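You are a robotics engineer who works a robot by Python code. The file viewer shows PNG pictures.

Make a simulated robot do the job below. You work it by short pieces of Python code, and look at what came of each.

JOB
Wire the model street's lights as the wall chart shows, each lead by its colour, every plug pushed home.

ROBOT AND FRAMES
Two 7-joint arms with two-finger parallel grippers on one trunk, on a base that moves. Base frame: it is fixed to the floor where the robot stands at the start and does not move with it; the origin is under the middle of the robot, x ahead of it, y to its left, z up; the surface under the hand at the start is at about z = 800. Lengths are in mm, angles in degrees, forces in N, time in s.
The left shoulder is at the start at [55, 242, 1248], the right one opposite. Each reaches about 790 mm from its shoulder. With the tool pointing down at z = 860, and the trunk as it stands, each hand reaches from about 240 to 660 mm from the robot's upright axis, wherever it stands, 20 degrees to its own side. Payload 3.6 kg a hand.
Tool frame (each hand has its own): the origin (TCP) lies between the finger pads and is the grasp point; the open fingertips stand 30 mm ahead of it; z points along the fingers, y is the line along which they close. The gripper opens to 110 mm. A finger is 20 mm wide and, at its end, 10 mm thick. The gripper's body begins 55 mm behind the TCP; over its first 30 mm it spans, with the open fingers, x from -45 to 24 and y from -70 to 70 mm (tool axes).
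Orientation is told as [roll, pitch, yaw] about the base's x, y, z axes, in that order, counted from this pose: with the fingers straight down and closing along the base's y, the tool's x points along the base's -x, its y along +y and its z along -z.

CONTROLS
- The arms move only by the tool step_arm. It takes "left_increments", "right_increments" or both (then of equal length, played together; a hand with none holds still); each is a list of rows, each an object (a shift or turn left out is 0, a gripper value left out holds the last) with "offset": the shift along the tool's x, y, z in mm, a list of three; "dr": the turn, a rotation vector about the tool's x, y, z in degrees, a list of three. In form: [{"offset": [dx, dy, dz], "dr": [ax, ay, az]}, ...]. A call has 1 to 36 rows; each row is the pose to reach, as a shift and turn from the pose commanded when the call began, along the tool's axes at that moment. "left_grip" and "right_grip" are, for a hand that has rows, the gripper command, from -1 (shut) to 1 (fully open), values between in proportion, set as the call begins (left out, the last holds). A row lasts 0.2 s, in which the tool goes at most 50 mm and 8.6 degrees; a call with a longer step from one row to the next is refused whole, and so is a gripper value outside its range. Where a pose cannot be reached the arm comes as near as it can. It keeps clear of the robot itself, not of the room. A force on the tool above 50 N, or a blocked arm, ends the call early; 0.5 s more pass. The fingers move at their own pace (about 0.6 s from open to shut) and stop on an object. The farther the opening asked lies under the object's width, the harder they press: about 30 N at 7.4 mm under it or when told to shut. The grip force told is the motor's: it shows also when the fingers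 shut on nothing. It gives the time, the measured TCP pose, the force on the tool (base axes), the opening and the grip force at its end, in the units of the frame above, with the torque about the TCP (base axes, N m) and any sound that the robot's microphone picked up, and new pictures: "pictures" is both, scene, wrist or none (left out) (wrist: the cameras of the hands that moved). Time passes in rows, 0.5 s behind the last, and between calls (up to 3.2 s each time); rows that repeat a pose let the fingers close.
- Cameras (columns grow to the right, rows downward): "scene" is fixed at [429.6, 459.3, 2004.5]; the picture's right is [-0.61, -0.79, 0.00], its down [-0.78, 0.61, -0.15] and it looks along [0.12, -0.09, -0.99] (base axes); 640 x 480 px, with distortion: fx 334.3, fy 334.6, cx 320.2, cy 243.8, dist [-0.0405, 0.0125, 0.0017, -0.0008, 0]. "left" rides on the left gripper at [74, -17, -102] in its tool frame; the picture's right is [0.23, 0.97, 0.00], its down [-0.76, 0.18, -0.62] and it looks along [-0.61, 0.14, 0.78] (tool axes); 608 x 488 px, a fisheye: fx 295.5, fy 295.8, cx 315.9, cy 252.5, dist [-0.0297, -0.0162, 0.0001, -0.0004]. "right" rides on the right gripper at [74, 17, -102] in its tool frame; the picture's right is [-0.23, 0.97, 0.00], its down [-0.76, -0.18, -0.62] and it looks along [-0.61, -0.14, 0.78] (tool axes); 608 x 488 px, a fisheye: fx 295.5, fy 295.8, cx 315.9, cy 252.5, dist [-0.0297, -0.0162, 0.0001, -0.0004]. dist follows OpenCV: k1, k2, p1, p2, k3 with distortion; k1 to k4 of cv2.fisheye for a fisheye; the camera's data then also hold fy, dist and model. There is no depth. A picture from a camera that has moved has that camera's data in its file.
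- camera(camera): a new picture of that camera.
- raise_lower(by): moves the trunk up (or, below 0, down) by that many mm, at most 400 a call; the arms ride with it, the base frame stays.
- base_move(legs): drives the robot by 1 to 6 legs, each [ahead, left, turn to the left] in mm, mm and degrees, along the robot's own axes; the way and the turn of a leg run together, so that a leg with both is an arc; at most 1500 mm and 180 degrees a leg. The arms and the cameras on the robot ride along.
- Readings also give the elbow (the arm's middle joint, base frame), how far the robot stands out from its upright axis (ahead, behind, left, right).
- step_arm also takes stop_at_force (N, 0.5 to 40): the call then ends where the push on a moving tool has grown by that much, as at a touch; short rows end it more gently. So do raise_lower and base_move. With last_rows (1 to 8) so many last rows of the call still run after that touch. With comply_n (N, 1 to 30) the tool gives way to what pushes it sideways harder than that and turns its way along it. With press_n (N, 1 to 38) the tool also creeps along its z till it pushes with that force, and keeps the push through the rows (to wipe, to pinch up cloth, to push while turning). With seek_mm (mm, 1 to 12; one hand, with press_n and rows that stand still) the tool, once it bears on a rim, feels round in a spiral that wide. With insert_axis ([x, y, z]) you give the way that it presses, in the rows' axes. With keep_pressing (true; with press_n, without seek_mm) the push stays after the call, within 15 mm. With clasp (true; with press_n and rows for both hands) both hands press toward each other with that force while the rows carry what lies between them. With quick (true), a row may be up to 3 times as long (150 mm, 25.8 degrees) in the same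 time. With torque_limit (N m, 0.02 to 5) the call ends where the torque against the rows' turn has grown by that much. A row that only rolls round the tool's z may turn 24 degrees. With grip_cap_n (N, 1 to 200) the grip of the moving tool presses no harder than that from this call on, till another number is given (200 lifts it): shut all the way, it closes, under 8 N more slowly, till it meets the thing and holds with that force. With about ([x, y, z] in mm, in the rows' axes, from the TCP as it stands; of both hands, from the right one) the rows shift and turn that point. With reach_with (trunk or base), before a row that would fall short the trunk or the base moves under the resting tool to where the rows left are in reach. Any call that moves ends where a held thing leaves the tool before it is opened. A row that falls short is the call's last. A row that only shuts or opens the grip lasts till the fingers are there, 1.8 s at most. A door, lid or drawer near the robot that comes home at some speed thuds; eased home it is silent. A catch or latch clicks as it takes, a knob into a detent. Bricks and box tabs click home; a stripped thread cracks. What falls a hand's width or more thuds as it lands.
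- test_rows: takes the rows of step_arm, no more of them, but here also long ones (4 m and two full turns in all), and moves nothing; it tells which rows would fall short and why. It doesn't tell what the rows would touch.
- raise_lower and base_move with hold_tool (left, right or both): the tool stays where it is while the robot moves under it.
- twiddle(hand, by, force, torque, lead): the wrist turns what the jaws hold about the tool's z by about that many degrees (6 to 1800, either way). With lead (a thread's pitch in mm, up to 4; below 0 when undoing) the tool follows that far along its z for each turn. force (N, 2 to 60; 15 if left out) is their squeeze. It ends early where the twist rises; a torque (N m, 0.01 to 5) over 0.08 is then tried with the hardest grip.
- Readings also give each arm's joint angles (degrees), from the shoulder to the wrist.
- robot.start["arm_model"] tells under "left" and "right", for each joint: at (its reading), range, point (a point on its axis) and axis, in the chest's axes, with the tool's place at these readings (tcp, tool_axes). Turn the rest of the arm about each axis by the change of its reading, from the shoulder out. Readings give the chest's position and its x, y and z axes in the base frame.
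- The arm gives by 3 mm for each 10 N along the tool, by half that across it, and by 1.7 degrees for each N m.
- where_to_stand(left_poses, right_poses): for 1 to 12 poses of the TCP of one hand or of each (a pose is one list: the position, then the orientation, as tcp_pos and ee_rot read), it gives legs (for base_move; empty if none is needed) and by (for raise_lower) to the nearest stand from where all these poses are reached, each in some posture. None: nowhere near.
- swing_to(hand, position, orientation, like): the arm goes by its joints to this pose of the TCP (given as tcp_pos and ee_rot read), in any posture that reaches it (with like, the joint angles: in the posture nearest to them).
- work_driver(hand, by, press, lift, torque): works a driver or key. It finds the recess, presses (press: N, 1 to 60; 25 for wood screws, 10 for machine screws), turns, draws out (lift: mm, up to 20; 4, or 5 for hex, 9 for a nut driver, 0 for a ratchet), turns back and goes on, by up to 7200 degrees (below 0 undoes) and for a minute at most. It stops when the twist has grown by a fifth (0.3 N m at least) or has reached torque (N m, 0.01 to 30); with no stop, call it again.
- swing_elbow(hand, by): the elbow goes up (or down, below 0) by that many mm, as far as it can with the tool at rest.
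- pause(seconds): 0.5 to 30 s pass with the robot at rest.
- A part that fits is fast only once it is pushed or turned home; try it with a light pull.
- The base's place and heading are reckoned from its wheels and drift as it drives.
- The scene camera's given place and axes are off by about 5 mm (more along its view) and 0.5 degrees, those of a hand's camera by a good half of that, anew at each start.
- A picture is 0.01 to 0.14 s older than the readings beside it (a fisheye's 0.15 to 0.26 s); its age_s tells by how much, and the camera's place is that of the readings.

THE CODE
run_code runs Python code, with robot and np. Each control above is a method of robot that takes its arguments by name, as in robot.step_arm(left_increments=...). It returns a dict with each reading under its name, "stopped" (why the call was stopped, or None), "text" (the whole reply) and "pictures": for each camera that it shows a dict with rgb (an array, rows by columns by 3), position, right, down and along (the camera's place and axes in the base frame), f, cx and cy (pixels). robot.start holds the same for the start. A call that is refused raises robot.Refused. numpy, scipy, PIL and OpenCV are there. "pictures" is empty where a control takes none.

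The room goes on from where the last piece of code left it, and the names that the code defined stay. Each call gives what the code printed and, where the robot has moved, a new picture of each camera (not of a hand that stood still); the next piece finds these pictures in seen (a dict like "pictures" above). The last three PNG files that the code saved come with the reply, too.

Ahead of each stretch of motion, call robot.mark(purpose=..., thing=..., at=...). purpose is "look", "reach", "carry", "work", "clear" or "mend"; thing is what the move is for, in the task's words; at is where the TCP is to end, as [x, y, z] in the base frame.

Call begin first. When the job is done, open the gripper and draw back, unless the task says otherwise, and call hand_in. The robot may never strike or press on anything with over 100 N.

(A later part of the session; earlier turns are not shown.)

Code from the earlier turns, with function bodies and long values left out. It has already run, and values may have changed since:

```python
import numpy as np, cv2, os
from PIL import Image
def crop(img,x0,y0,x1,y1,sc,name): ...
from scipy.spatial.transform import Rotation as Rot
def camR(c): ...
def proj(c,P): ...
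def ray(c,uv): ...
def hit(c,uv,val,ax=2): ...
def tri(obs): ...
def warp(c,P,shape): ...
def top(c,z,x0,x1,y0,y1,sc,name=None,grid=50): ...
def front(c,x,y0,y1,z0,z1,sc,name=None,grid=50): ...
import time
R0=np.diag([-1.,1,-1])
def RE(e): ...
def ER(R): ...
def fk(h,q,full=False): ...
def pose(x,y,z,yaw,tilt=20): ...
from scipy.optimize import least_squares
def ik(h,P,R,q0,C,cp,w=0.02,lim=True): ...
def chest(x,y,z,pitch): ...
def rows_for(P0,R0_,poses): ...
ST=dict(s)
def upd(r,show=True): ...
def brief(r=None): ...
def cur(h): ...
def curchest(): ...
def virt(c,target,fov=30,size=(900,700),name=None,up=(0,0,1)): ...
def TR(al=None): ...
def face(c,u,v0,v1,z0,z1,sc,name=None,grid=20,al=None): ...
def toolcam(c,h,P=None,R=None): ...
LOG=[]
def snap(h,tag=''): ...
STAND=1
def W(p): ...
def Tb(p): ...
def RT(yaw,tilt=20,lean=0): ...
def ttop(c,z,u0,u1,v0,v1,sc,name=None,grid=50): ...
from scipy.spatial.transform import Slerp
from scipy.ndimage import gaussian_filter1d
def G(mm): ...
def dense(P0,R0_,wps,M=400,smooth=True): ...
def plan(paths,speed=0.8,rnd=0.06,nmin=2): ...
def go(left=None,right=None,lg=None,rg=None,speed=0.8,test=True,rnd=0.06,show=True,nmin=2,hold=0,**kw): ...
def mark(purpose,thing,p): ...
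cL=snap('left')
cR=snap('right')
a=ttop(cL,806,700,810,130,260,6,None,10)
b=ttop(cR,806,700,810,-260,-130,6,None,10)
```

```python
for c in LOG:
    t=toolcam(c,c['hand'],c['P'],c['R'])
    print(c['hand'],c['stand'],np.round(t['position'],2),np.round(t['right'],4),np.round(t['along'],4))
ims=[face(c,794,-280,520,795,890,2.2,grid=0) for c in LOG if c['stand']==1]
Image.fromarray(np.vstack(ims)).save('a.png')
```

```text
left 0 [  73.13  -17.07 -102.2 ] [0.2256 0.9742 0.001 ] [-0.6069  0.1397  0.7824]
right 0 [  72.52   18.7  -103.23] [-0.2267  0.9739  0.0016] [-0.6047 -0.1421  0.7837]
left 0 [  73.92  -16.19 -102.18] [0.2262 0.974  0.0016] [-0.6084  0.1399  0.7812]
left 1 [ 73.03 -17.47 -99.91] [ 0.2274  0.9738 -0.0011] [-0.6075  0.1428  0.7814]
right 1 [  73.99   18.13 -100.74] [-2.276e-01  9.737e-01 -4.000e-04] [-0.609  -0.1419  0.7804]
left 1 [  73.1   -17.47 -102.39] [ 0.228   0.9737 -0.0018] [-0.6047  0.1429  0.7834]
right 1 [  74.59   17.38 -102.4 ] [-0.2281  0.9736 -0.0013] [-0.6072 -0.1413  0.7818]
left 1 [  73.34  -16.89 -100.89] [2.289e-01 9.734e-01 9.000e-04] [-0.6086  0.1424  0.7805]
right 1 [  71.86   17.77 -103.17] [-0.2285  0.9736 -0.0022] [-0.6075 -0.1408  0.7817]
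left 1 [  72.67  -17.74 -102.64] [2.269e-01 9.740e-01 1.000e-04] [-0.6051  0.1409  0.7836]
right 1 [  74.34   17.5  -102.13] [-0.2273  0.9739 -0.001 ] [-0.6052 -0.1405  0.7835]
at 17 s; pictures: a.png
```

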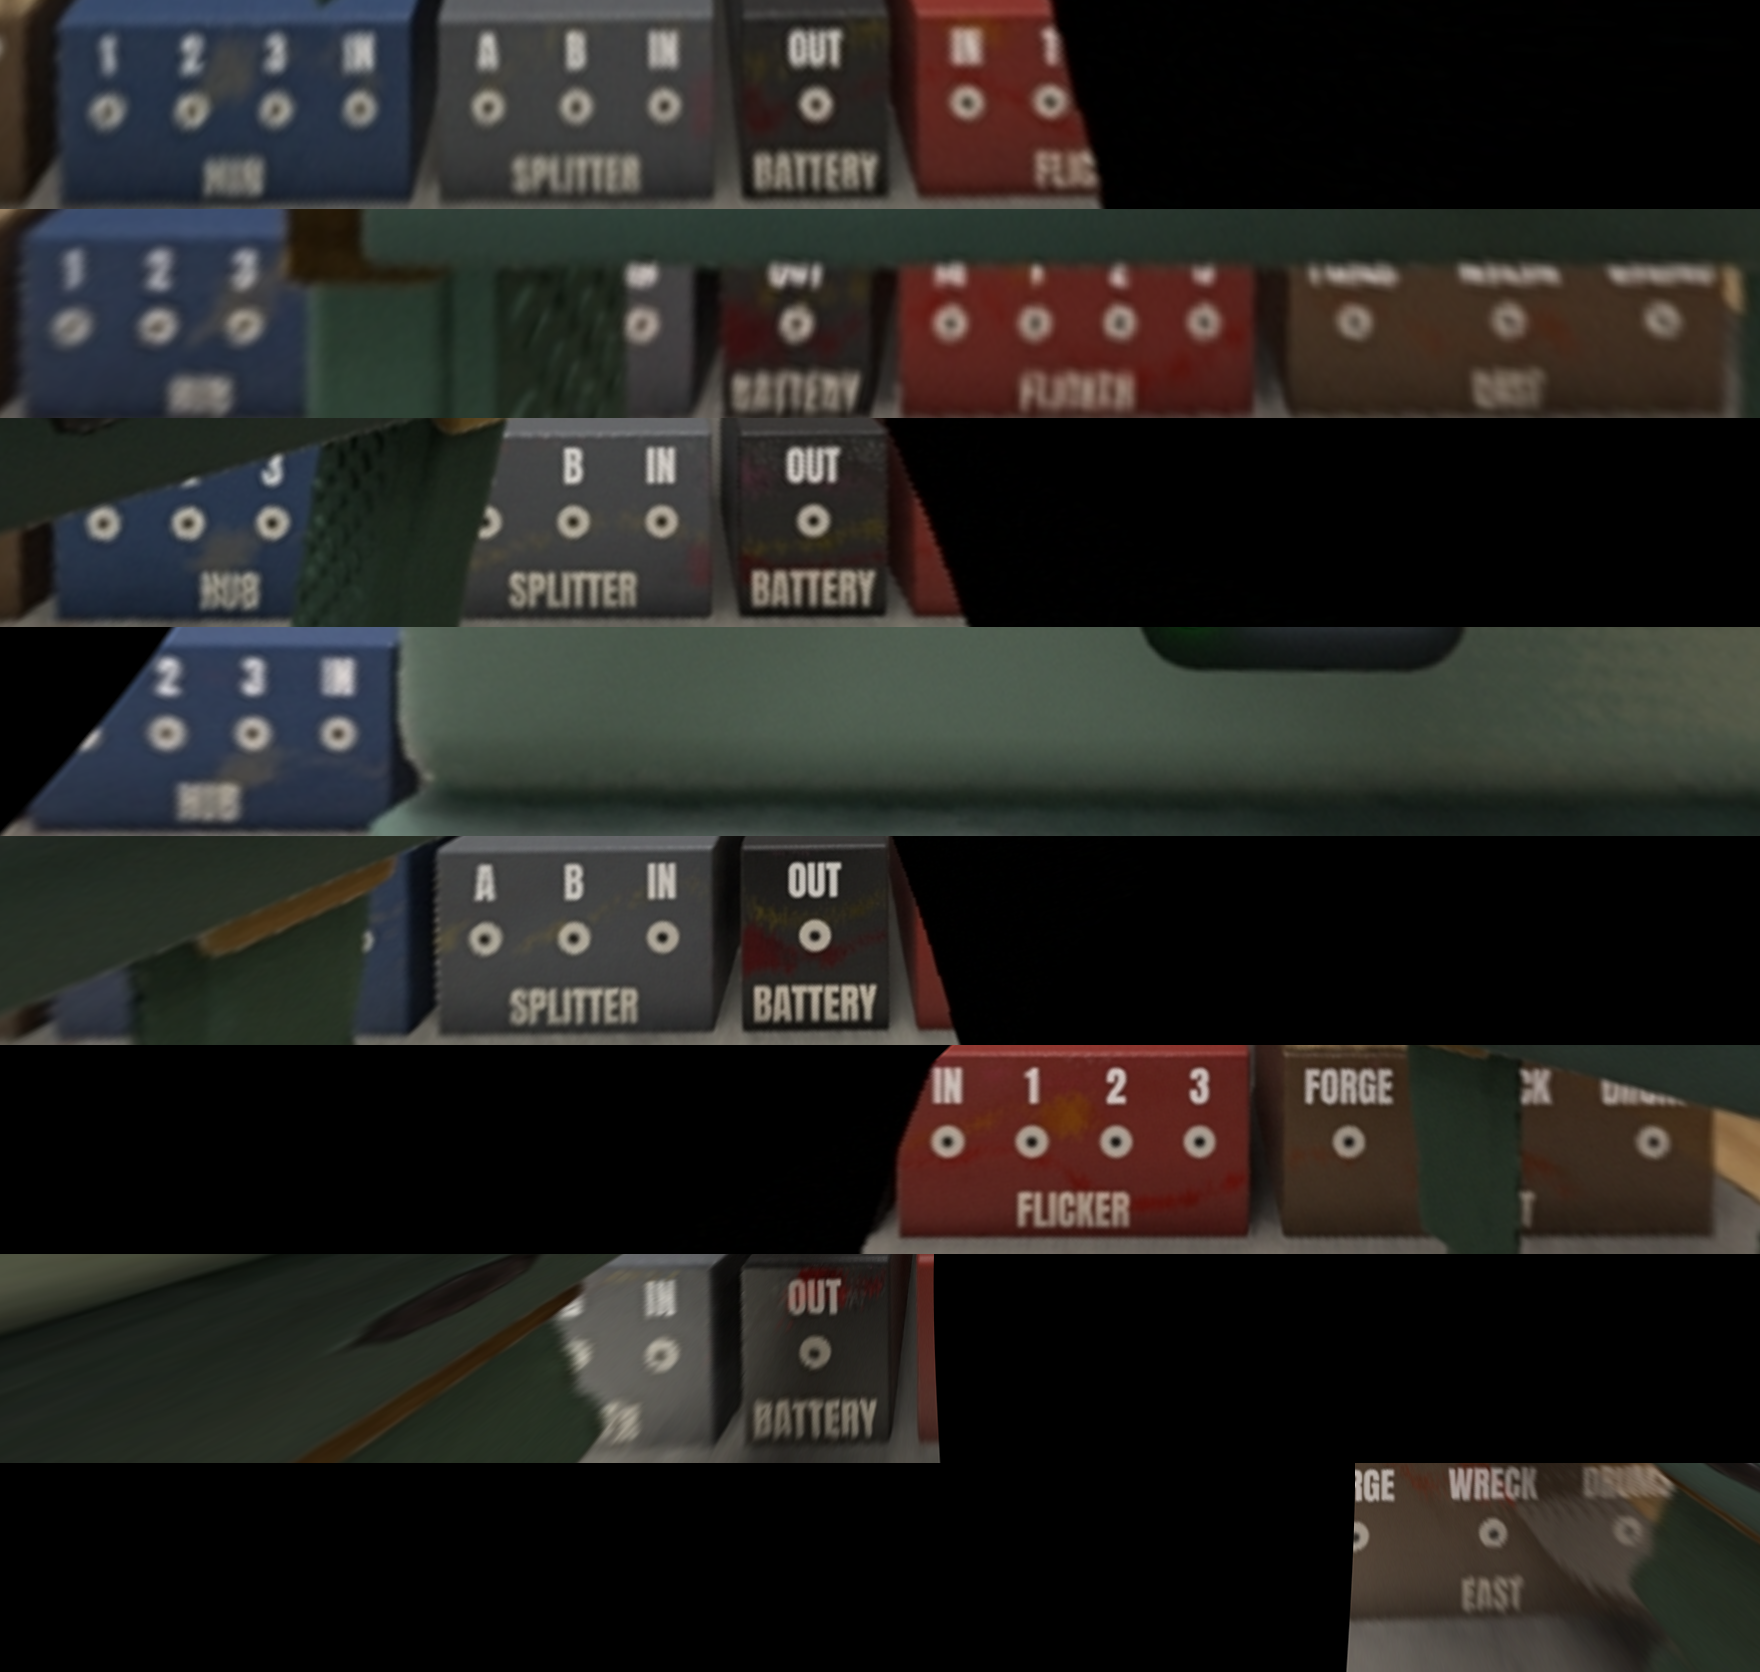

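```python
SOCK=dict(GATE=682,MAST=611,PUMP=540,H1=472,H2=434,H3=396,HIN=358,SA=299,SB=259,SIN=219,BAT=150,FIN=86,F1=48,F2=10,F3=-28,FORGE=-94,WRECK=-163,DRUMS=-232)
SP={k:np.array([795.,v,843.]) for k,v in SOCK.items()}
def nomM(h):
    sg=-1 if h=='left' else 1
    p=np.array([73.6,sg*17.3,-102.]); 
    ts=[toolcam(c,h,c['P'],c['R']) for c in LOG if c['hand']==h]
    al=np.array([-0.6066,-sg*0.1415,0.7822]); ri=np.array([-sg*0.2274,0.9738,0]); al/=np.linalg.norm(al); ri-=al*(ri@al); ri/=np.linalg.norm(ri)
    return p,np.array([ri,np.cross(al,ri),al]).T
NOM={h:nomM(h) for h in('left','right')}
MC={h:np.zeros(6) for h in NOM}
STO={0:np.zeros(3),1:np.zeros(3)}
def toolpose(c):
    p,Rm=NOM[c['hand']]; R2=camR(c)@Rm.T; P2=c['position']-R2@p
    R=c['R']@Rot.from_rotvec(0.5*Rot.from_matrix(c['R'].T@R2).as_rotvec()).as_matrix()
    return 0.5*(c['P']+P2),R
def mount(h,mc=None):
    mc=MC[h] if mc is None else mc; p,Rm=NOM[h]
    return p+mc[:3],Rot.from_rotvec(np.radians(mc[3:])).as_matrix()@Rm
def mkcam(c,pos,Rc):
    d=dict(c); d['position']=pos; d['right'],d['down'],d['along']=Rc.T; return d
def fixcam(c,mc=None,so=None,dp=None):
    # calibrated camera, in the base frame as the world is (stand offset applied)
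    if '_tp' not in c: c['_tp']=toolpose(c)
    P,R=c['_tp']
    dp=c.get('dp',np.zeros(6)) if dp is None else dp
    P=P+dp[:3]; R=Rot.from_rotvec(np.radians(dp[3:])).as_matrix()@R
    p,Rm=mount(c['hand'],mc); so=STO[c['stand']] if so is None else so
    Z=Rot.from_euler('z',so[2],degrees=True).as_matrix(); c0=np.array([700,300,0.])
    return mkcam(c,Z@(P+R@p-c0)+c0+np.r_[so[:2],0],Z@R@Rm)
def ringT(sc):
    n=int(9.5*sc); Y,X=np.mgrid[-n:n+1,-n:n+1]/sc; r=np.hypot(X,Y)
    return cv2.GaussianBlur(((r<7)&(r>2.4)).astype(np.float32),(0,0),0.7*sc),n
def findring(cc,p,rad=12,sc=4):
    T,n=ringT(sc); m=n+int(rad*sc)
    Z,V=np.mgrid[-m:m+1,-m:m+1]/sc
    P=np.stack([np.full_like(Z,p[0]),p[1]+V,p[2]+Z],-1)@TR().T
    im=warp(cc,P,Z.shape).astype(np.float32).min(2)
    res=cv2.matchTemplate(im,T,cv2.TM_CCOEFF_NORMED); _,sco,_,(j,i)=cv2.minMaxLoc(res)
    if not(0<i<res.shape[0]-1 and 0<j<res.shape[1]-1): return 0,None,None
    di=0.5*(res[i-1,j]-res[i+1,j])/(res[i-1,j]-2*res[i,j]+res[i+1,j]); dj=0.5*(res[i,j-1]-res[i,j+1])/(res[i,j-1]-2*res[i,j]+res[i,j+1])
    q=np.array([p[0],p[1]+(j+dj+n-m)/sc,p[2]+(i+di+n-m)/sc])
    return sco,proj(cc,W(q))[0],q
def detect(c,rad=15,thr=0.84):
    cc=fixcam(c); c['rings']={}
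    for k,p in SP.items():
        uv=proj(cc,W(p))[0]
        if not(0<uv[0]<608 and 0<uv[1]<488): continue
        sco,uv,q=findring(cc,p,rad)
        if sco>thr: c['rings'][k]=uv
    return c['rings']
for i,c in enumerate(LOG): print(i,c['hand'],list(detect(c,18,0.8)))
```

```text
0 left ['DRUMS']
1 right ['H1', 'H2', 'H3']
2 left ['MAST', 'PUMP', 'H1', 'H2', 'H3', 'HIN', 'SB', 'SIN', 'BAT', 'FIN', 'F1', 'F2', 'F3']
3 left ['GATE', 'MAST', 'PUMP', 'H1', 'H2', 'H3', 'HIN', 'SA', 'SB', 'SIN', 'BAT', 'FIN', 'F1']
4 right ['H1', 'H2', 'H3', 'SIN', 'BAT', 'FIN', 'F1', 'F2', 'F3', 'FORGE', 'WRECK', 'DRUMS']
5 left ['H1', 'H2', 'H3', 'SB', 'SIN', 'BAT']
6 right ['H2', 'H3', 'HIN']
7 left ['SA', 'SB', 'SIN', 'BAT']
8 right ['FIN', 'F1', 'F2', 'F3', 'FORGE', 'DRUMS']
9 left ['SIN', 'BAT']
10 right ['WRECK', 'DRUMS']
at 17 s; pictures: none, as the robot has not moved
```

```python
def grmask(c):
    im=c['rgb'].astype(int); h=c['hand']
    m=np.zeros((488,608),np.uint8); cv2.circle(m,(316,252),300,255,-1); m[:3]=0; m[:,:3]=0; m[:,-3:]=0
    body=[(113,255),(510,315),(560,488),(30,488),(80,280)] if h=='left' else [(120,310),(545,250),(608,488),(70,488)]
    cv2.fillPoly(m,[np.array(body,np.int32)],0)
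    p,Rm=mount(h); tcam=mkcam(c,p,Rm); w=c['w']/2
    for sg in(-1,1):
        pts=[(x,sg*y,z) for x in(-14,14) for y in(w-3,w+18) for z in(-60,33)]
        cv2.fillConvexPoly(m,cv2.convexHull(proj(tcam,pts).astype(np.int32)),0)
    return m
for i,c in enumerate(LOG): c['w']=110 if i<7 else 30
def rect(c,z=801,sc=1.5):
    cc=fixcam(c); us=np.arange(410,790,1/sc); vs=np.arange(-300,780,1/sc)
    U,V=np.meshgrid(us,vs,indexing='ij'); P=np.stack([U,V,np.full_like(U,z)],-1)@TR().T
    im=warp(cc,P,U.shape).astype(np.float32)
    mm=dict(cc); mm['rgb']=grmask(c); m=warp(mm,P,U.shape)>200
    d=P-cc['position']; D=np.linalg.norm(d,axis=2); res=D*D/np.abs(d[...,2])/295
    im=cv2.GaussianBlur(im,(0,0),1.5); im=im/(cv2.GaussianBlur(im.mean(2),(0,0),12)[...,None]+5); im=im-cv2.GaussianBlur(im,(0,0),12)
    return im,m,res,cc
RC=[rect(c) for c in LOG]
FE=[]; sc=1.5; hp=24; sr=14
for i in range(hp+sr,RC[0][0].shape[0]-hp-sr,30):
  for j in range(hp+sr,RC[0][0].shape[1]-hp-sr,30):
    vis=[k for k,r in enumerate(RC) if r[1][i-hp-6:i+hp+7,j-hp-6:j+hp+7].all() and r[2][i,j]<2.6]
    if len(vis)<2: continue
    ref=min(vis,key=lambda k:RC[k][2][i,j]); T=RC[ref][0][i-hp:i+hp+1,j-hp:j+hp+1]
    g=T.mean(2); gy,gx=np.gradient(g); ev=np.linalg.eigvalsh(np.array([[np.mean(gx*gx),np.mean(gx*gy)],[np.mean(gx*gy),np.mean(gy*gy)]]))
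    if ev[0]/ev[1]<0.2: continue
    if (np.abs(T).max(2)>0.25).mean()>0.03: continue
    p0=np.array([410+i/sc,-300+j/sc,801]); ob={ref:proj(RC[ref][3],W(p0))[0]}
    for k in vis:
        if k==ref: continue
        res=cv2.matchTemplate(RC[k][0][i-hp-sr:i+hp+sr+1,j-hp-sr:j+hp+sr+1],T,cv2.TM_CCOEFF_NORMED); _,sco,_,(b,a)=cv2.minMaxLoc(res)
        if sco<0.7 or not(0<a<2*sr and 0<b<2*sr): continue
        da=0.5*(res[a-1,b]-res[a+1,b])/(res[a-1,b]-2*res[a,b]+res[a+1,b]); db=0.5*(res[a,b-1]-res[a,b+1])/(res[a,b-1]-2*res[a,b]+res[a,b+1])
        ob[k]=proj(RC[k][3],W(p0+np.array([a+da-sr,b+db-sr,0])/sc))[0]
    if len(ob)>1: FE.append((p0,ob))
print(len(FE),[sum(k in o for _,o in FE) for k in range(len(LOG))])
```

```text
183 [35, 93, 59, 71, 111, 50, 56, 20, 43, 8, 22]
at 17 s; pictures: none, as the robot has not moved
```

```python
from scipy.sparse import lil_matrix
names=list(SOCK); ZT=800.
def BA(useFE=True,verbose=True,extra=None):
    global ZT
    cams=[c for c in LOG if c.get('rings') or (useFE and LOG.index(c)<11)] if False else [c for i,c in enumerate(LOG) if c.get('rings') or i<11]
    stands=sorted({c['stand'] for c in cams}-{1})
    nS=len(stands); nC=len(cams)
    x0=np.r_[MC['left'],MC['right'],np.concatenate([STO[k] for k in stands]),np.concatenate([c.get('dp',np.zeros(6)) for c in cams]),[SP[k][1] for k in names],SP['BAT'][0],0,SP['BAT'][2],ZT]
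    def un(x):
        mc=dict(left=x[:6],right=x[6:12]); so={k:x[12+3*i:15+3*i] for i,k in enumerate(stands)}; so[1]=np.zeros(3)
        o=12+3*nS; dp=x[o:o+6*nC].reshape(-1,6); o+=6*nC; v=x[o:o+18]; u0,sl,zs,zt=x[o+18:o+22]
        sp={k:np.array([u0+np.radians(sl)*(v[i]-150),v[i],zs]) for i,k in enumerate(names)}
        return mc,so,dp,sp,zt,sl
    FI={k:[(n,o[k]) for n,(_,o) in enumerate(FE) if k in o] for k in range(11)}
    def f(x,parts=False):
        mc,so,dp,sp,zt,sl=un(x); r1=[]; CC=[]
        for c,d in zip(cams,dp):
            cc=fixcam(c,mc[c['hand']],so[c['stand']],d); CC.append(cc)
            if c.get('rings'):
                r1.append((proj(cc,[W(sp[k]) for k in c['rings']])-np.array(list(c['rings'].values()))).ravel()/0.3)
        r2=[]
        if useFE:
            acc=np.zeros((len(FE),3)); wt=np.zeros(len(FE)); HH={}
            for k in range(11):
                idx=[n for n,_ in FI[k]]; H=hit(CC[k],[uv for _,uv in FI[k]],zt); d=H-CC[k]['position']; w=(np.abs(d[:,2])/np.sum(d*d,1))**2
                acc[idx]+=H*w[:,None]; wt[idx]+=w
            acc/=wt[:,None]
            for k in range(11):
                idx=[n for n,_ in FI[k]]; r2.append((proj(CC[k],acc[idx])-np.array([uv for _,uv in FI[k]])).ravel()/0.6)
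        r1=np.concatenate(r1); r2=np.concatenate(r2) if r2 else np.zeros(0)
        rob=lambda r: np.sign(r)*np.sqrt(2*1.5**2*np.log1p(r*r/2/1.5**2))
        pr=np.r_[np.concatenate([mc[h]/np.array([2.5,2.5,2.5,.3,.3,.3]) for h in mc]),(dp/np.array([.5,.5,.5,.08,.08,.08])).ravel(),np.concatenate([so[k]/np.array([15,15,1.5]) for k in stands])]
        if extra: pr=np.r_[pr,extra(mc,sp,zt)]
        if parts: return r1*0.3,r2*0.6
        return np.r_[rob(r1),rob(r2),pr]
    r=least_squares(f,x0,method='lm' ,max_nfev=6000,xtol=1e-5,ftol=1e-5)
    mc,so,dp,sp,zt,sl=un(r.x); MC.update(mc); STO.update(so); SP.update(sp); ZT=zt
    for c,d in zip(cams,dp): c['dp']=d
    cov=np.linalg.pinv(r.jac.T@r.jac); sd=np.sqrt(np.diag(cov))
    a,b=f(r.x,True)
    if verbose:
        print('rms',a.std(),np.median(np.abs(b)) if len(b) else 0,'dp',dp.std(0).round(2))
        for i,h in enumerate(('left','right')): print(h,MC[h].round(2),'+-',sd[6*i:6*i+6].round(2))
        print('stands',{k:v.round(2) for k,v in STO.items()}); print('u0,slope,zs,zt',r.x[-4:].round(2),sd[-4:].round(2))
        print({k:round(float(v[1]),1) for k,v in SP.items()})
t=time.time(); BA(); print(time.time()-t)
```

```text
rms 0.08646879128927847 0.10227537682955302 dp [0.11 0.43 0.4  0.05 0.03 0.02]
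left [-0.73 -0.44  0.72 -0.1  -0.23  0.05] +- [0.65 0.62 1.22 0.06 0.07 0.07]
right [-3.21 -2.11  0.87  0.3  -0.31  0.18] +- [0.48 0.6  1.28 0.07 0.08 0.07]
stands {0: array([ 2.87,  1.16, -0.04]), 1: array([0., 0., 0.])}
u0,slope,zs,zt [ 7.9389e+02 -3.2000e-01  8.4494e+02  8.0067e+02] [0.54 0.08 1.44 1.41]
{'GATE': 677.2, 'MAST': 607.6, 'PUMP': 538.3, 'H1': 470.8, 'H2': 432.9, 'H3': 395.1, 'HIN': 357.2, 'SA': 299.1, 'SB': 259.3, 'SIN': 219.6, 'BAT': 150.8, 'FIN': 82.0, 'F1': 44.1, 'F2': 6.1, 'F3': -31.8, 'FORGE': -99.8, 'WRECK': -169.7, 'DRUMS': -239.7}
33.48124885559082
at 17 s; pictures: none, as the robot has not moved
```

```python
from scipy.ndimage import map_coordinates
from scipy.optimize import minimize
from scipy.spatial import ConvexHull
DIM=np.array([23.,11.,11.])
def boxpts(Pc,Rp,dim=None):
    d=DIM if dim is None else dim
    return Pc+np.array([[a,b,c] for a in(-.5,.5) for b in(-.5,.5) for c in(-.5,.5)])*d@Rp.T
def edge_score(cc,img,pts,off=0.9):
    uv=proj(cc,pts); H=uv[ConvexHull(uv).vertices]; A=H; B=np.roll(H,-1,0)
    t=np.linspace(0.08,0.92,14)[None,:,None]; Q=A[:,None]*(1-t)+B[:,None]*t
    e=B-A; ln=np.linalg.norm(e,axis=1); n=np.c_[e[:,1],-e[:,0]]/ln[:,None]
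    def smp(X): return np.stack([map_coordinates(img[...,k],[X[...,1],X[...,0]],order=1,mode='nearest') for k in range(img.shape[2])],-1)
    d=smp(Q-off*n[:,None])-smp(Q+off*n[:,None])
    return float((d[...,0].mean(1)*ln).sum())
COL=dict(red=(170,35,30),yellow=(215,190,40),pink=(225,140,180),white=(235,235,228),orange=(230,115,40),green=(50,150,70),purple=(125,60,175),blue=(50,95,200),black=(45,45,45))
def colimg(rgb,col):
    f=rgb.astype(np.float32)
    if col=='white': g=np.clip((f.min(2)-120)/100,0,1.2)
    elif col=='black': g=np.clip((115-f.max(2))/60,0,1)
    else:
        ch=f/(f.sum(2,keepdims=True)+30); ch=ch-ch.mean(2,keepdims=True); c=np.array(COL[col],float); c=c/(c.sum()+30); c-=c.mean()
        pa=ch@c/(c@c); pe=np.linalg.norm(ch-pa[...,None]*c,axis=2)/np.linalg.norm(c)
        g=np.clip(np.clip(pa,0,1.0)-np.clip(pe-0.35,0,9),0,1)
    return cv2.GaussianBlur(g.astype(np.float32),(0,0),0.6)[...,None]
def plugpose(x,dim=None):
    d=DIM if dim is None else dim
    return W([x[0],x[1],ZT+d[2]/2]),TR()@Rot.from_euler('z',x[2],degrees=True).as_matrix()
def fitplug(cs,col,x0,rad=8,arad=9):
    CC=[(fixcam(c),colimg(c['rgb'],col)) for c in cs]
    f=lambda x,off=0.9:-sum(edge_score(cc,im,boxpts(*plugpose(x)),off) for cc,im in CC)
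    best=min(((f([x0[0]+a,x0[1]+b,x0[2]+g],2.5),(x0[0]+a,x0[1]+b,x0[2]+g)) for a in np.arange(-rad,rad+.1,2) for b in np.arange(-rad,rad+.1,2) for g in np.arange(-arad,arad+.1,9)))[1]
    x=np.array(best)
    for off in(2,1):
        x=minimize(f,x,args=(off,),method='Nelder-Mead',options=dict(initial_simplex=x+np.r_[np.zeros((1,3)),np.diag([1,1,3.])],xatol=0.02,fatol=0.01)).x
    return x
def drawplug(cc,Pc,Rp,half=45,sc=6,extra=(),ctr=None):
    uv0=proj(cc,Pc if ctr is None else ctr)[0].round().astype(int)
    M=np.float32([[sc,0,(half-uv0[0])*sc],[0,sc,(half-uv0[1])*sc]])
    im=cv2.warpAffine(cc['rgb'],M,(2*half*sc,2*half*sc),flags=cv2.INTER_CUBIC)
    tf=lambda P:((proj(cc,P)-uv0+half)*sc).round().astype(int)
    q=tf(boxpts(Pc,Rp))
    for i in range(8):
        for b in(1,2,4):
            if not i&b: cv2.line(im,tuple(map(int,q[i])),tuple(map(int,q[i|b])),(0,255,255),1)
    t=tf([Pc+Rp[:,0]*(DIM[0]/2+PIN)])[0]; cv2.circle(im,tuple(map(int,t)),4,(0,255,0),1)
    for P in extra: cv2.drawMarker(im,tuple(map(int,tf([P])[0])),(255,255,0),cv2.MARKER_CROSS,9,1)
    return im
PIN=14
xl=fitplug([LOG[9]],'red',[756,194,90]); xr=fitplug([LOG[10]],'red',[765,-200,-90]); print(xl,xr)
print(fitplug([LOG[7]],'red',[756,194,90]),fitplug([LOG[5]],'red',[756,194,90]),fitplug([LOG[8]],'red',[765,-200,-90]))
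# size
sets=[([5,7,9],'red',xl),([8,10],'red',xr),([5,7,9],'pink',[660,178,90]),([5,7],'orange',[594,267,-90])]
for ids,col,x0 in sets:
    cs=[LOG[i] for i in ids]; x=fitplug(cs,col,x0); CC=[(fixcam(c),colimg(c['rgb'],col)) for c in cs]
    g=lambda y:-sum(edge_score(cc,im,boxpts(*plugpose(y[:3],y[3:]),y[3:]),0.8) for cc,im in CC)
    print(col,minimize(g,np.r_[x,DIM],method='Powell').x.round(2))
def fing(c):
    P,R=c['_tp']; dp=c.get('dp',np.zeros(6)); P=P+dp[:3]; R=Rot.from_rotvec(np.radians(dp[3:])).as_matrix()@R
    return [P+R@np.array([x,y*c['w']/2,z]) for x in(-10,10) for y in(-1,1) for z in(30,)]
Image.fromarray(np.hstack([drawplug(fixcam(LOG[9]),*plugpose(xl),65,6,fing(LOG[9])),drawplug(fixcam(LOG[10]),*plugpose(xr),65,6,fing(LOG[10]))])).save('a.png')
```

```text
[756.36574236 193.62836644  92.10404221] [ 763.18287561 -205.13208396  -89.0956295 ]
[756.57934021 193.79985018  91.46406281] [756.54463633 193.68387764  93.65799261] [ 763.47310921 -205.58820946  -87.29674003]
red [756.5  193.83  91.68  23.13  11.07  10.36]
red [ 763.3  -205.42  -88.88   22.64   11.17   10.66]
pink [660.64 177.81  88.07  24.17  12.06  11.21]
orange [596.32 267.18 -89.66  24.    10.69  11.41]
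at 17 s; pictures: a.png
```

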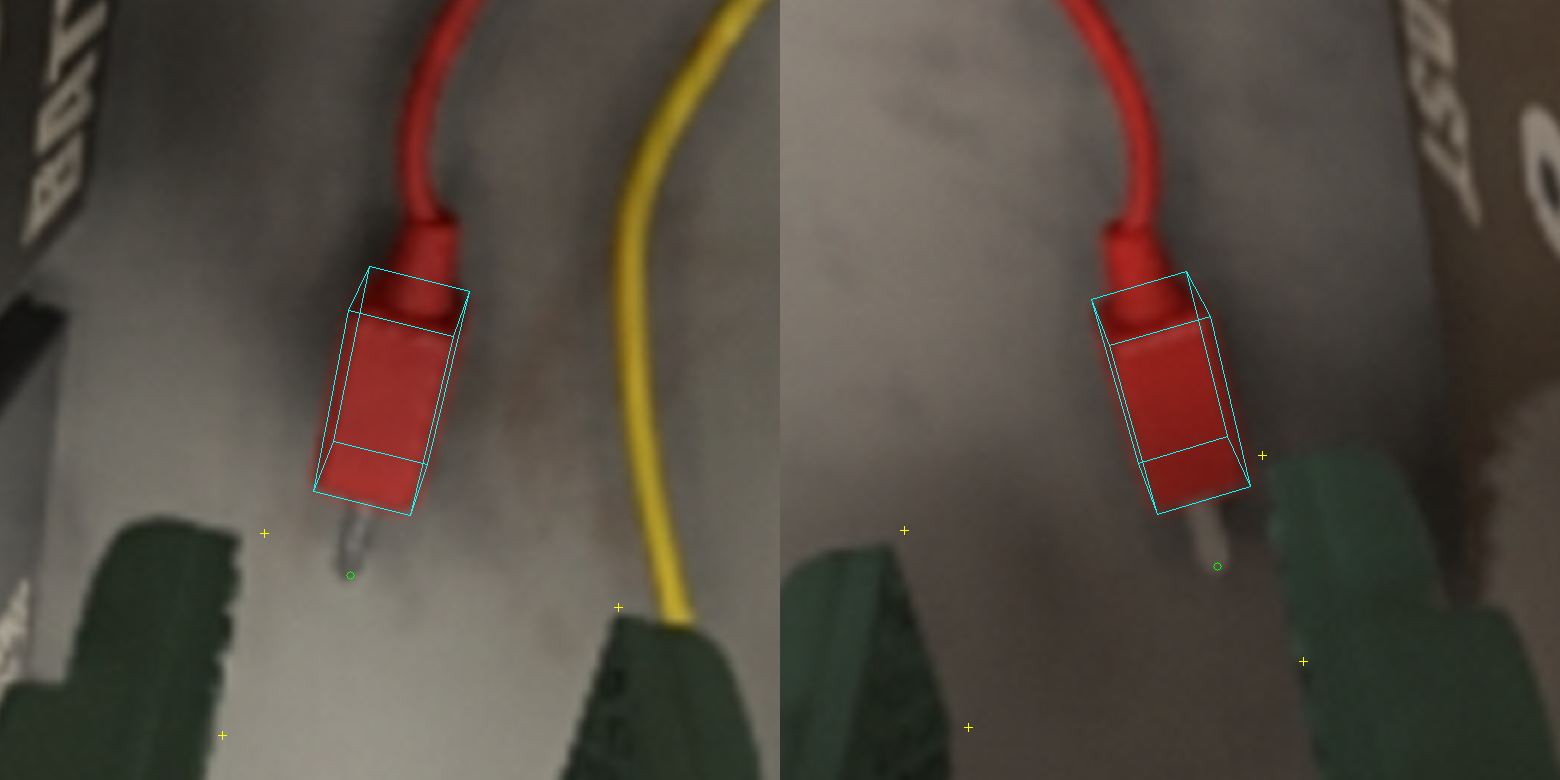

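```python
DIM=np.array([23.6,11.2,11.]); 
a=face(fixcam(LOG[8]),795.5,-270,-40,870,900,6,grid=5)
b=face(fixcam(LOG[7]),793.7,100,330,870,900,6,grid=5)
d=ttop(fixcam(LOG[10]),885,780,880,-300,-70,6,None,10)
Image.fromarray(np.vstack([a,b,d])).save('a.png')
```

```text
at 17 s; pictures: a.png
```

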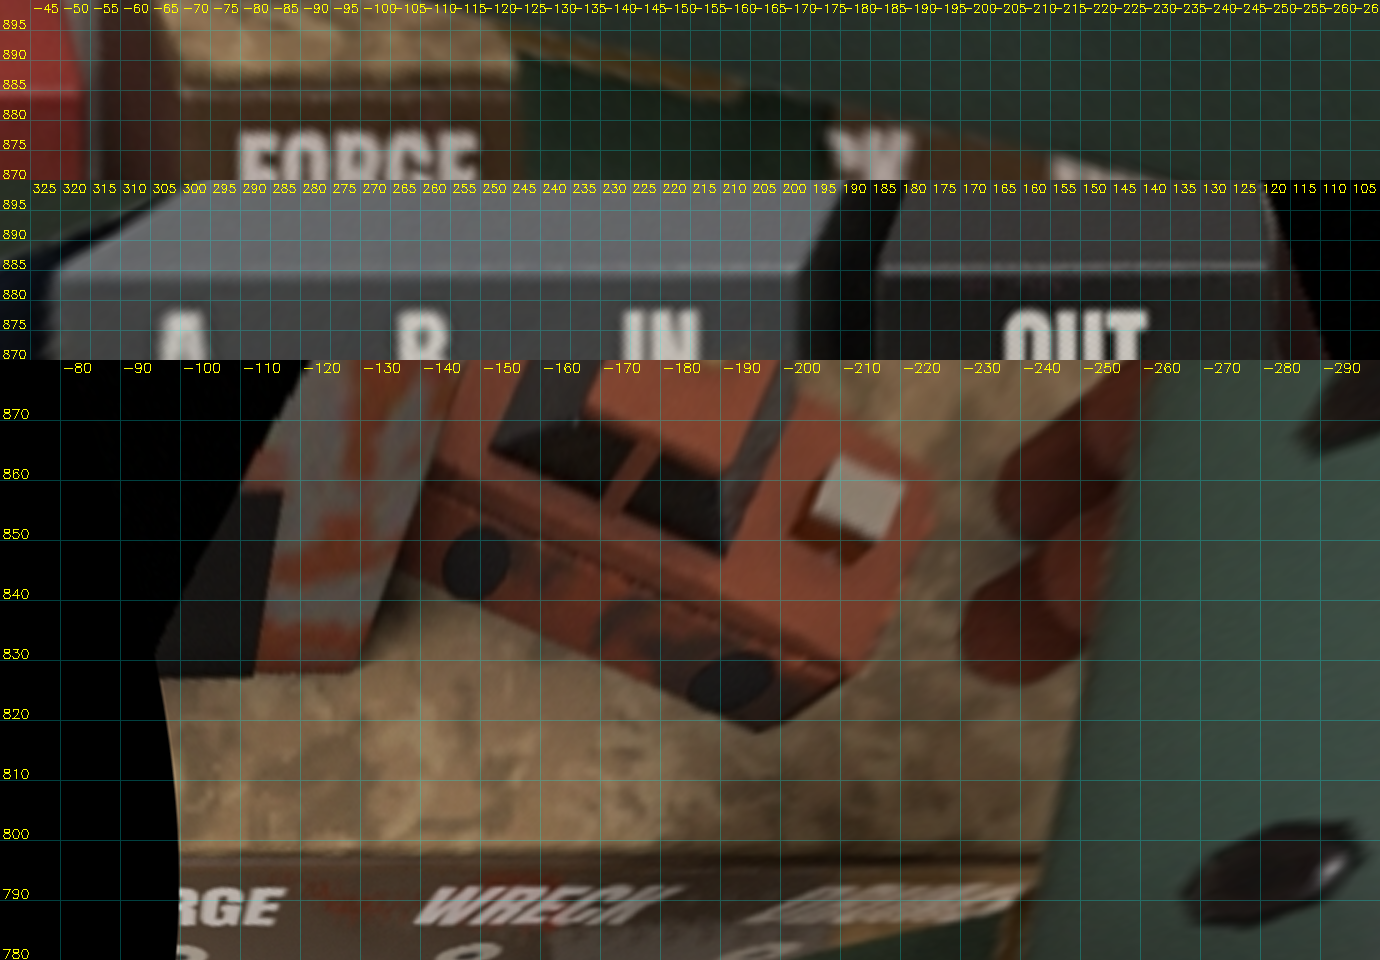

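```python
def snap(h,tag=''):
    c=robot.camera(camera=h)['pictures'][h]
    c['P'],c['R']=cur(h); c['hand']=h; c['stand']=STAND; c['tag']=tag; c['w']=ST[h+'_width']; LOG.append(c); return c
def est(c):
    # best estimate of the tool pose at picture c
    if '_tp' not in c: c['_tp']=toolpose(c)
    P,R=c['_tp']; dp=c.get('dp',np.zeros(6))
    return P+dp[:3],Rot.from_rotvec(np.radians(dp[3:])).as_matrix()@R
EST={}
def cur(h):
    if h in EST and EST[h][0]==ST['time_s']: return EST[h][1].copy(),EST[h][2].copy()
    return np.array(ST[h+'_tcp_pos'],float),RE(ST[h+'_ee_rot'])
def useest(c): EST[c['hand']]=(ST['time_s'],)+est(c)
def grasp(x,tilt,lean=0,gap=0.7,w=26,back=2.0,zt=None):
    R=RT(x[2],tilt,lean); d=np.array([np.cos(np.radians(x[2])),np.sin(np.radians(x[2])),0])
    Rt=TR().T@R
    low=min((Rt@np.array([a,b*(w/2+8),30]))[2] for a in(-10,10) for b in(-1,1))
    z=(ZT if zt is None else zt)+gap-low
    tip=Rt@np.array([0,0,30.]); p=np.array([x[0],x[1],0])-back*d-tip; p[2]=z
    return p,R
xl=np.array([756.5,193.7,91.7]); xr=np.array([763.3,-205.3,-88.9])
gl=grasp(xl,10,-6); gr=grasp(xr,8,8); print(gl[0],gr[0])
useest(LOG[9]); useest(LOG[10])
up=lambda g,dz,du=0,dv=0:(g[0]+np.array([du,dv,dz]),g[1])
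mark('reach','red lead',gl[0])
r=go(left=[up(gl,30),up(gl,8)],right=[up(gr,30),up(gr,8)],lg=26,rg=26,speed=0.3,stop_at_force=8)
cL=snap('left'); cR=snap('right')
for c in(cL,cR): print(Tb(est(c)[0]))
print(fitplug([cL],'red',xl,2,0),fitplug([cR],'red',xr,2,0))
Image.fromarray(np.hstack([drawplug(fixcam(cL),*plugpose(xl),65,6,fing(cL)),drawplug(fixcam(cR),*plugpose(xr),65,6,fing(cR))])).save('a.png')
```

```text
[753.62702318 186.40211215 834.67545708] [ 759.0476537  -199.20531797  835.09075135]
t=20.3 stop=None
 l: p=[737.0, 248.1, 844.5] r=[-6.2, -9.8, 97.6] F=[-0.5, 0.1, -0.5] w=26.4 g=0.1 q=[107, 22, -88, 71, -140, 115, -78]
 r: p=[773.0, -136.8, 845.1] r=[8.4, -8.0, -85.4] F=[0.4, 0.2, 1.0] w=26.0 g=0.0 q=[120, 28, -110, 75, -115, 93, -72]
[754.18748704 187.32119344 844.21686385]
[ 758.30483806 -199.62882833  844.68278666]
[757.38016529 193.14290879  91.19148664] [ 762.96814418 -205.68428649  -88.63300476]
at 20 s; pictures: scene, right, left, a.png
```

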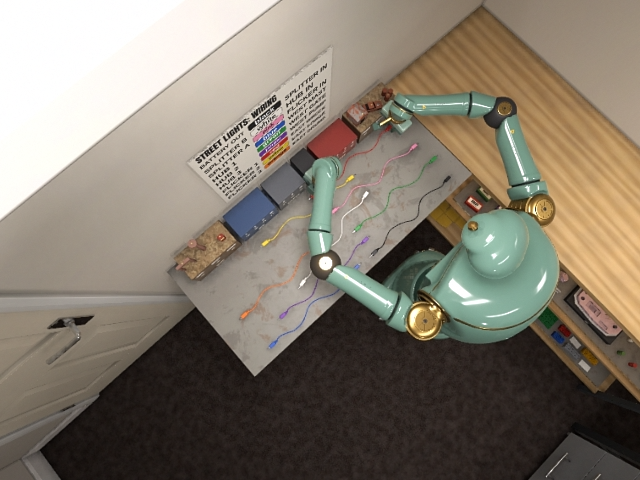

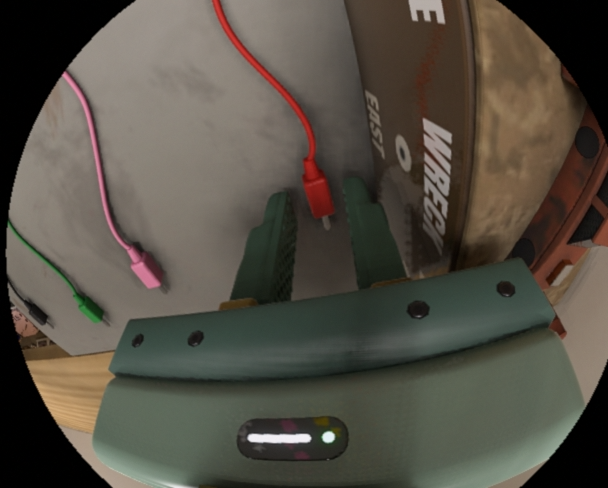

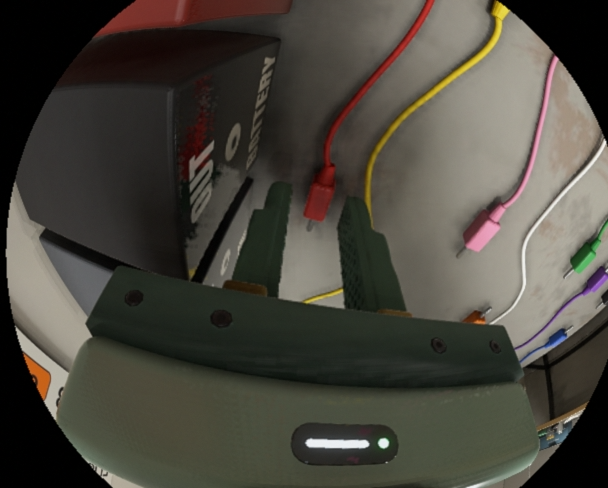

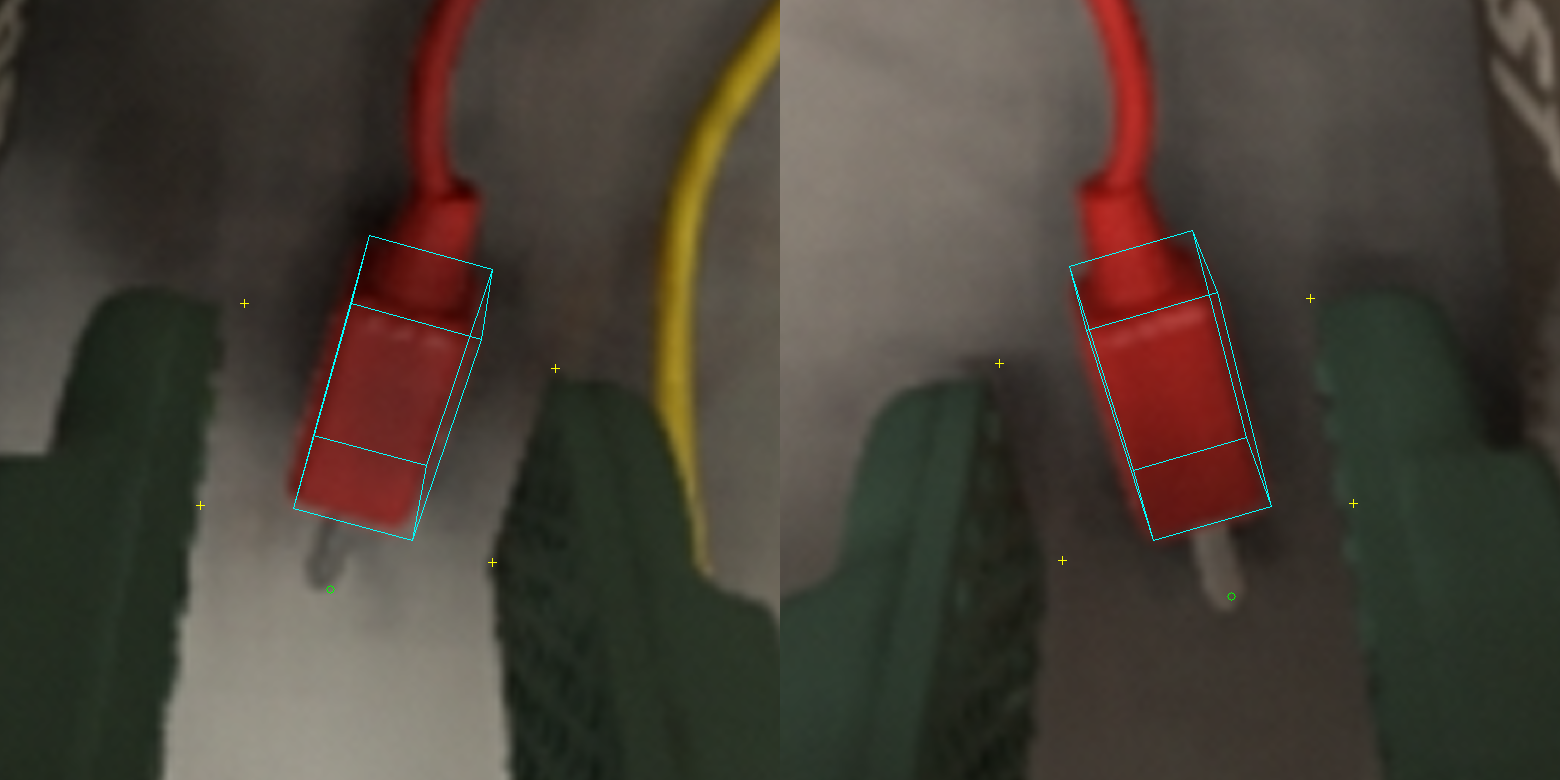

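```python
useest(cL); useest(cR)
xl=np.array([757.2,193.3,91.5]); xr=np.array([763.1,-205.5,-88.8])
gl=grasp(xl,10,-6,w=21); gr=grasp(xr,8,8,w=21)
r=go(left=[up(gl,-4)],lg=21,speed=0.025,stop_at_force=2); print(Tb(cur('left')[0]),gl[0]); print(r['text'][:200])
EST['right']=(ST['time_s'],)+est(cR)
r=go(right=[up(gr,-4)],rg=21,speed=0.025,stop_at_force=2); print(Tb(cur('right')[0]),gr[0])
cL=snap('left'); cR=snap('right')
for c in(cL,cR): print(Tb(est(c)[0]))
```

```text
t=23.6 stop=stopped in row 13 (left hand): the force on the tool changed by as much as was asked; the commanded pose now lies on the row's line, as far along as the tool got
 l: p=[736.0, 247.8, 834.0] r=[-5.9, -10.2, 97.2] F=[0.2, -0.1, 0.0] w=21.0 g=0.1 q=[106, 22, -89, 70, -140, 114, -77]
 r: p=[772.9, -136.8, 845.1] r=[8.4, -8.0, -85.4] F=[-0.6, -0.1, 0.6] w=26.0 g=0.1 q=[120, 28, -110, 75, -115, 93, -72]
[753.82947914 186.6600021  834.        ] [754.3015663  186.01218517 834.41413592]
time_s: 23.6
left_tcp_pos: [736.0, 247.8, 834.0]
left_ee_rot: [-5.9, -10.2, 97.2]
left_contact_force: [0.2, -0.1, 0.0]
left_ft_torque: [0.01, -0.01, -0.01]
left_width: 21.0
left_gripper_force: 0.1
lef
t=26.4 stop=stopped in row 12 (right hand): the force on the tool changed by as much as was asked; the commanded pose now lies on the row's line, as far along as the tool got
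 l: p=[736.0, 247.7, 834.1] r=[-5.9, -10.2, 97.2] F=[0.2, 0.2, 0.4] w=21.0 g=0.0 q=[106, 22, -89, 70, -140, 114, -77]
 r: p=[772.9, -137.2, 833.8] r=[8.1, -8.0, -85.4] F=[0.3, 0.8, -0.3] w=20.9 g=0.0 q=[119, 28, -110, 75, -116, 92, -71]
[ 759.05907289 -200.06892279  833.8       ] [ 758.83702295 -199.41274899  834.7428186 ]
[754.20253082 185.68660668 833.69961749]
[ 759.436449   -199.48165639  833.74351108]
at 26 s; pictures: scene, right, left
```

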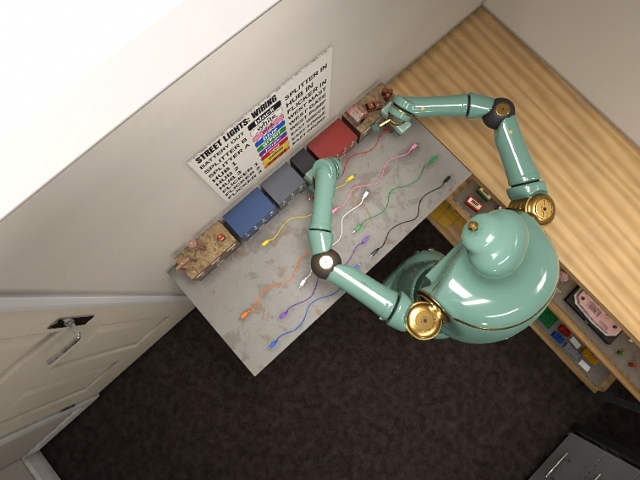

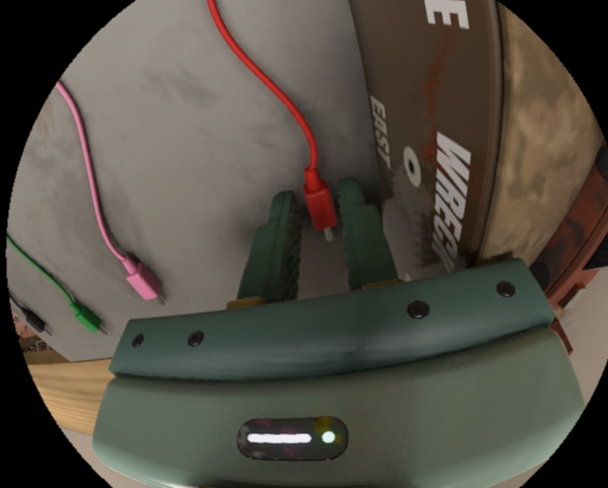

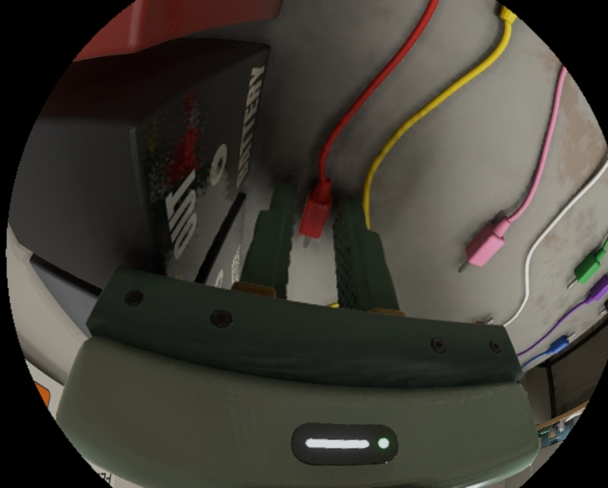

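```python
still=lambda n=1:[{'offset':[0,0,0]}]*n
r=upd(robot.step_arm(left_increments=still(2),right_increments=still(2),left_grip=-1,right_grip=-1))
GL=snap('left','grip'); GR=snap('right','grip')
a=cv2.resize(GL['rgb'][140:290,245:395],None,fx=5,fy=5,interpolation=cv2.INTER_CUBIC); b=cv2.resize(GR['rgb'][140:290,245:395],None,fx=5,fy=5,interpolation=cv2.INTER_CUBIC)
Image.fromarray(np.hstack([a,b])).save('a.png')
if min(ST['left_width'],ST['right_width'])>6:
    mark('carry','red lead',[745,44,875])
    go(left=[([745,183,875],RT(90,10,-6)),([715,110,930],RT(45,10,0))],right=[([749,-198,875],RT(-88,8,8)),([715,-175,930],RT(-45,8,0))],speed=0.7)
    cL=snap('left'); cR=snap('right')
```

```text
t=27.2 stop=None
 l: p=[736.4, 246.5, 834.3] r=[-5.9, -10.2, 97.2] F=[1.0, 0.4, 0.0] w=11.1 g=30.3 q=[106, 22, -89, 70, -140, 114, -77]
 r: p=[772.6, -137.3, 834.0] r=[8.1, -8.0, -85.4] F=[-1.2, -0.3, 2.0] w=11.4 g=30.0 q=[119, 28, -110, 75, -116, 92, -71]
t=29.7 stop=None
 l: p=[703.0, 167.6, 929.8] r=[-0.1, -9.9, 49.7] F=[-0.2, 0.5, 0.1] w=11.1 g=30.4 q=[119, 17, -92, 77, -129, 118, -115]
 r: p=[726.5, -116.9, 930.1] r=[0.1, -7.9, -40.1] F=[-0.1, -0.2, -0.1] w=11.4 g=30.6 q=[132, 29, -112, 83, -107, 101, -116]
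at 30 s; pictures: scene, right, left, a.png
```

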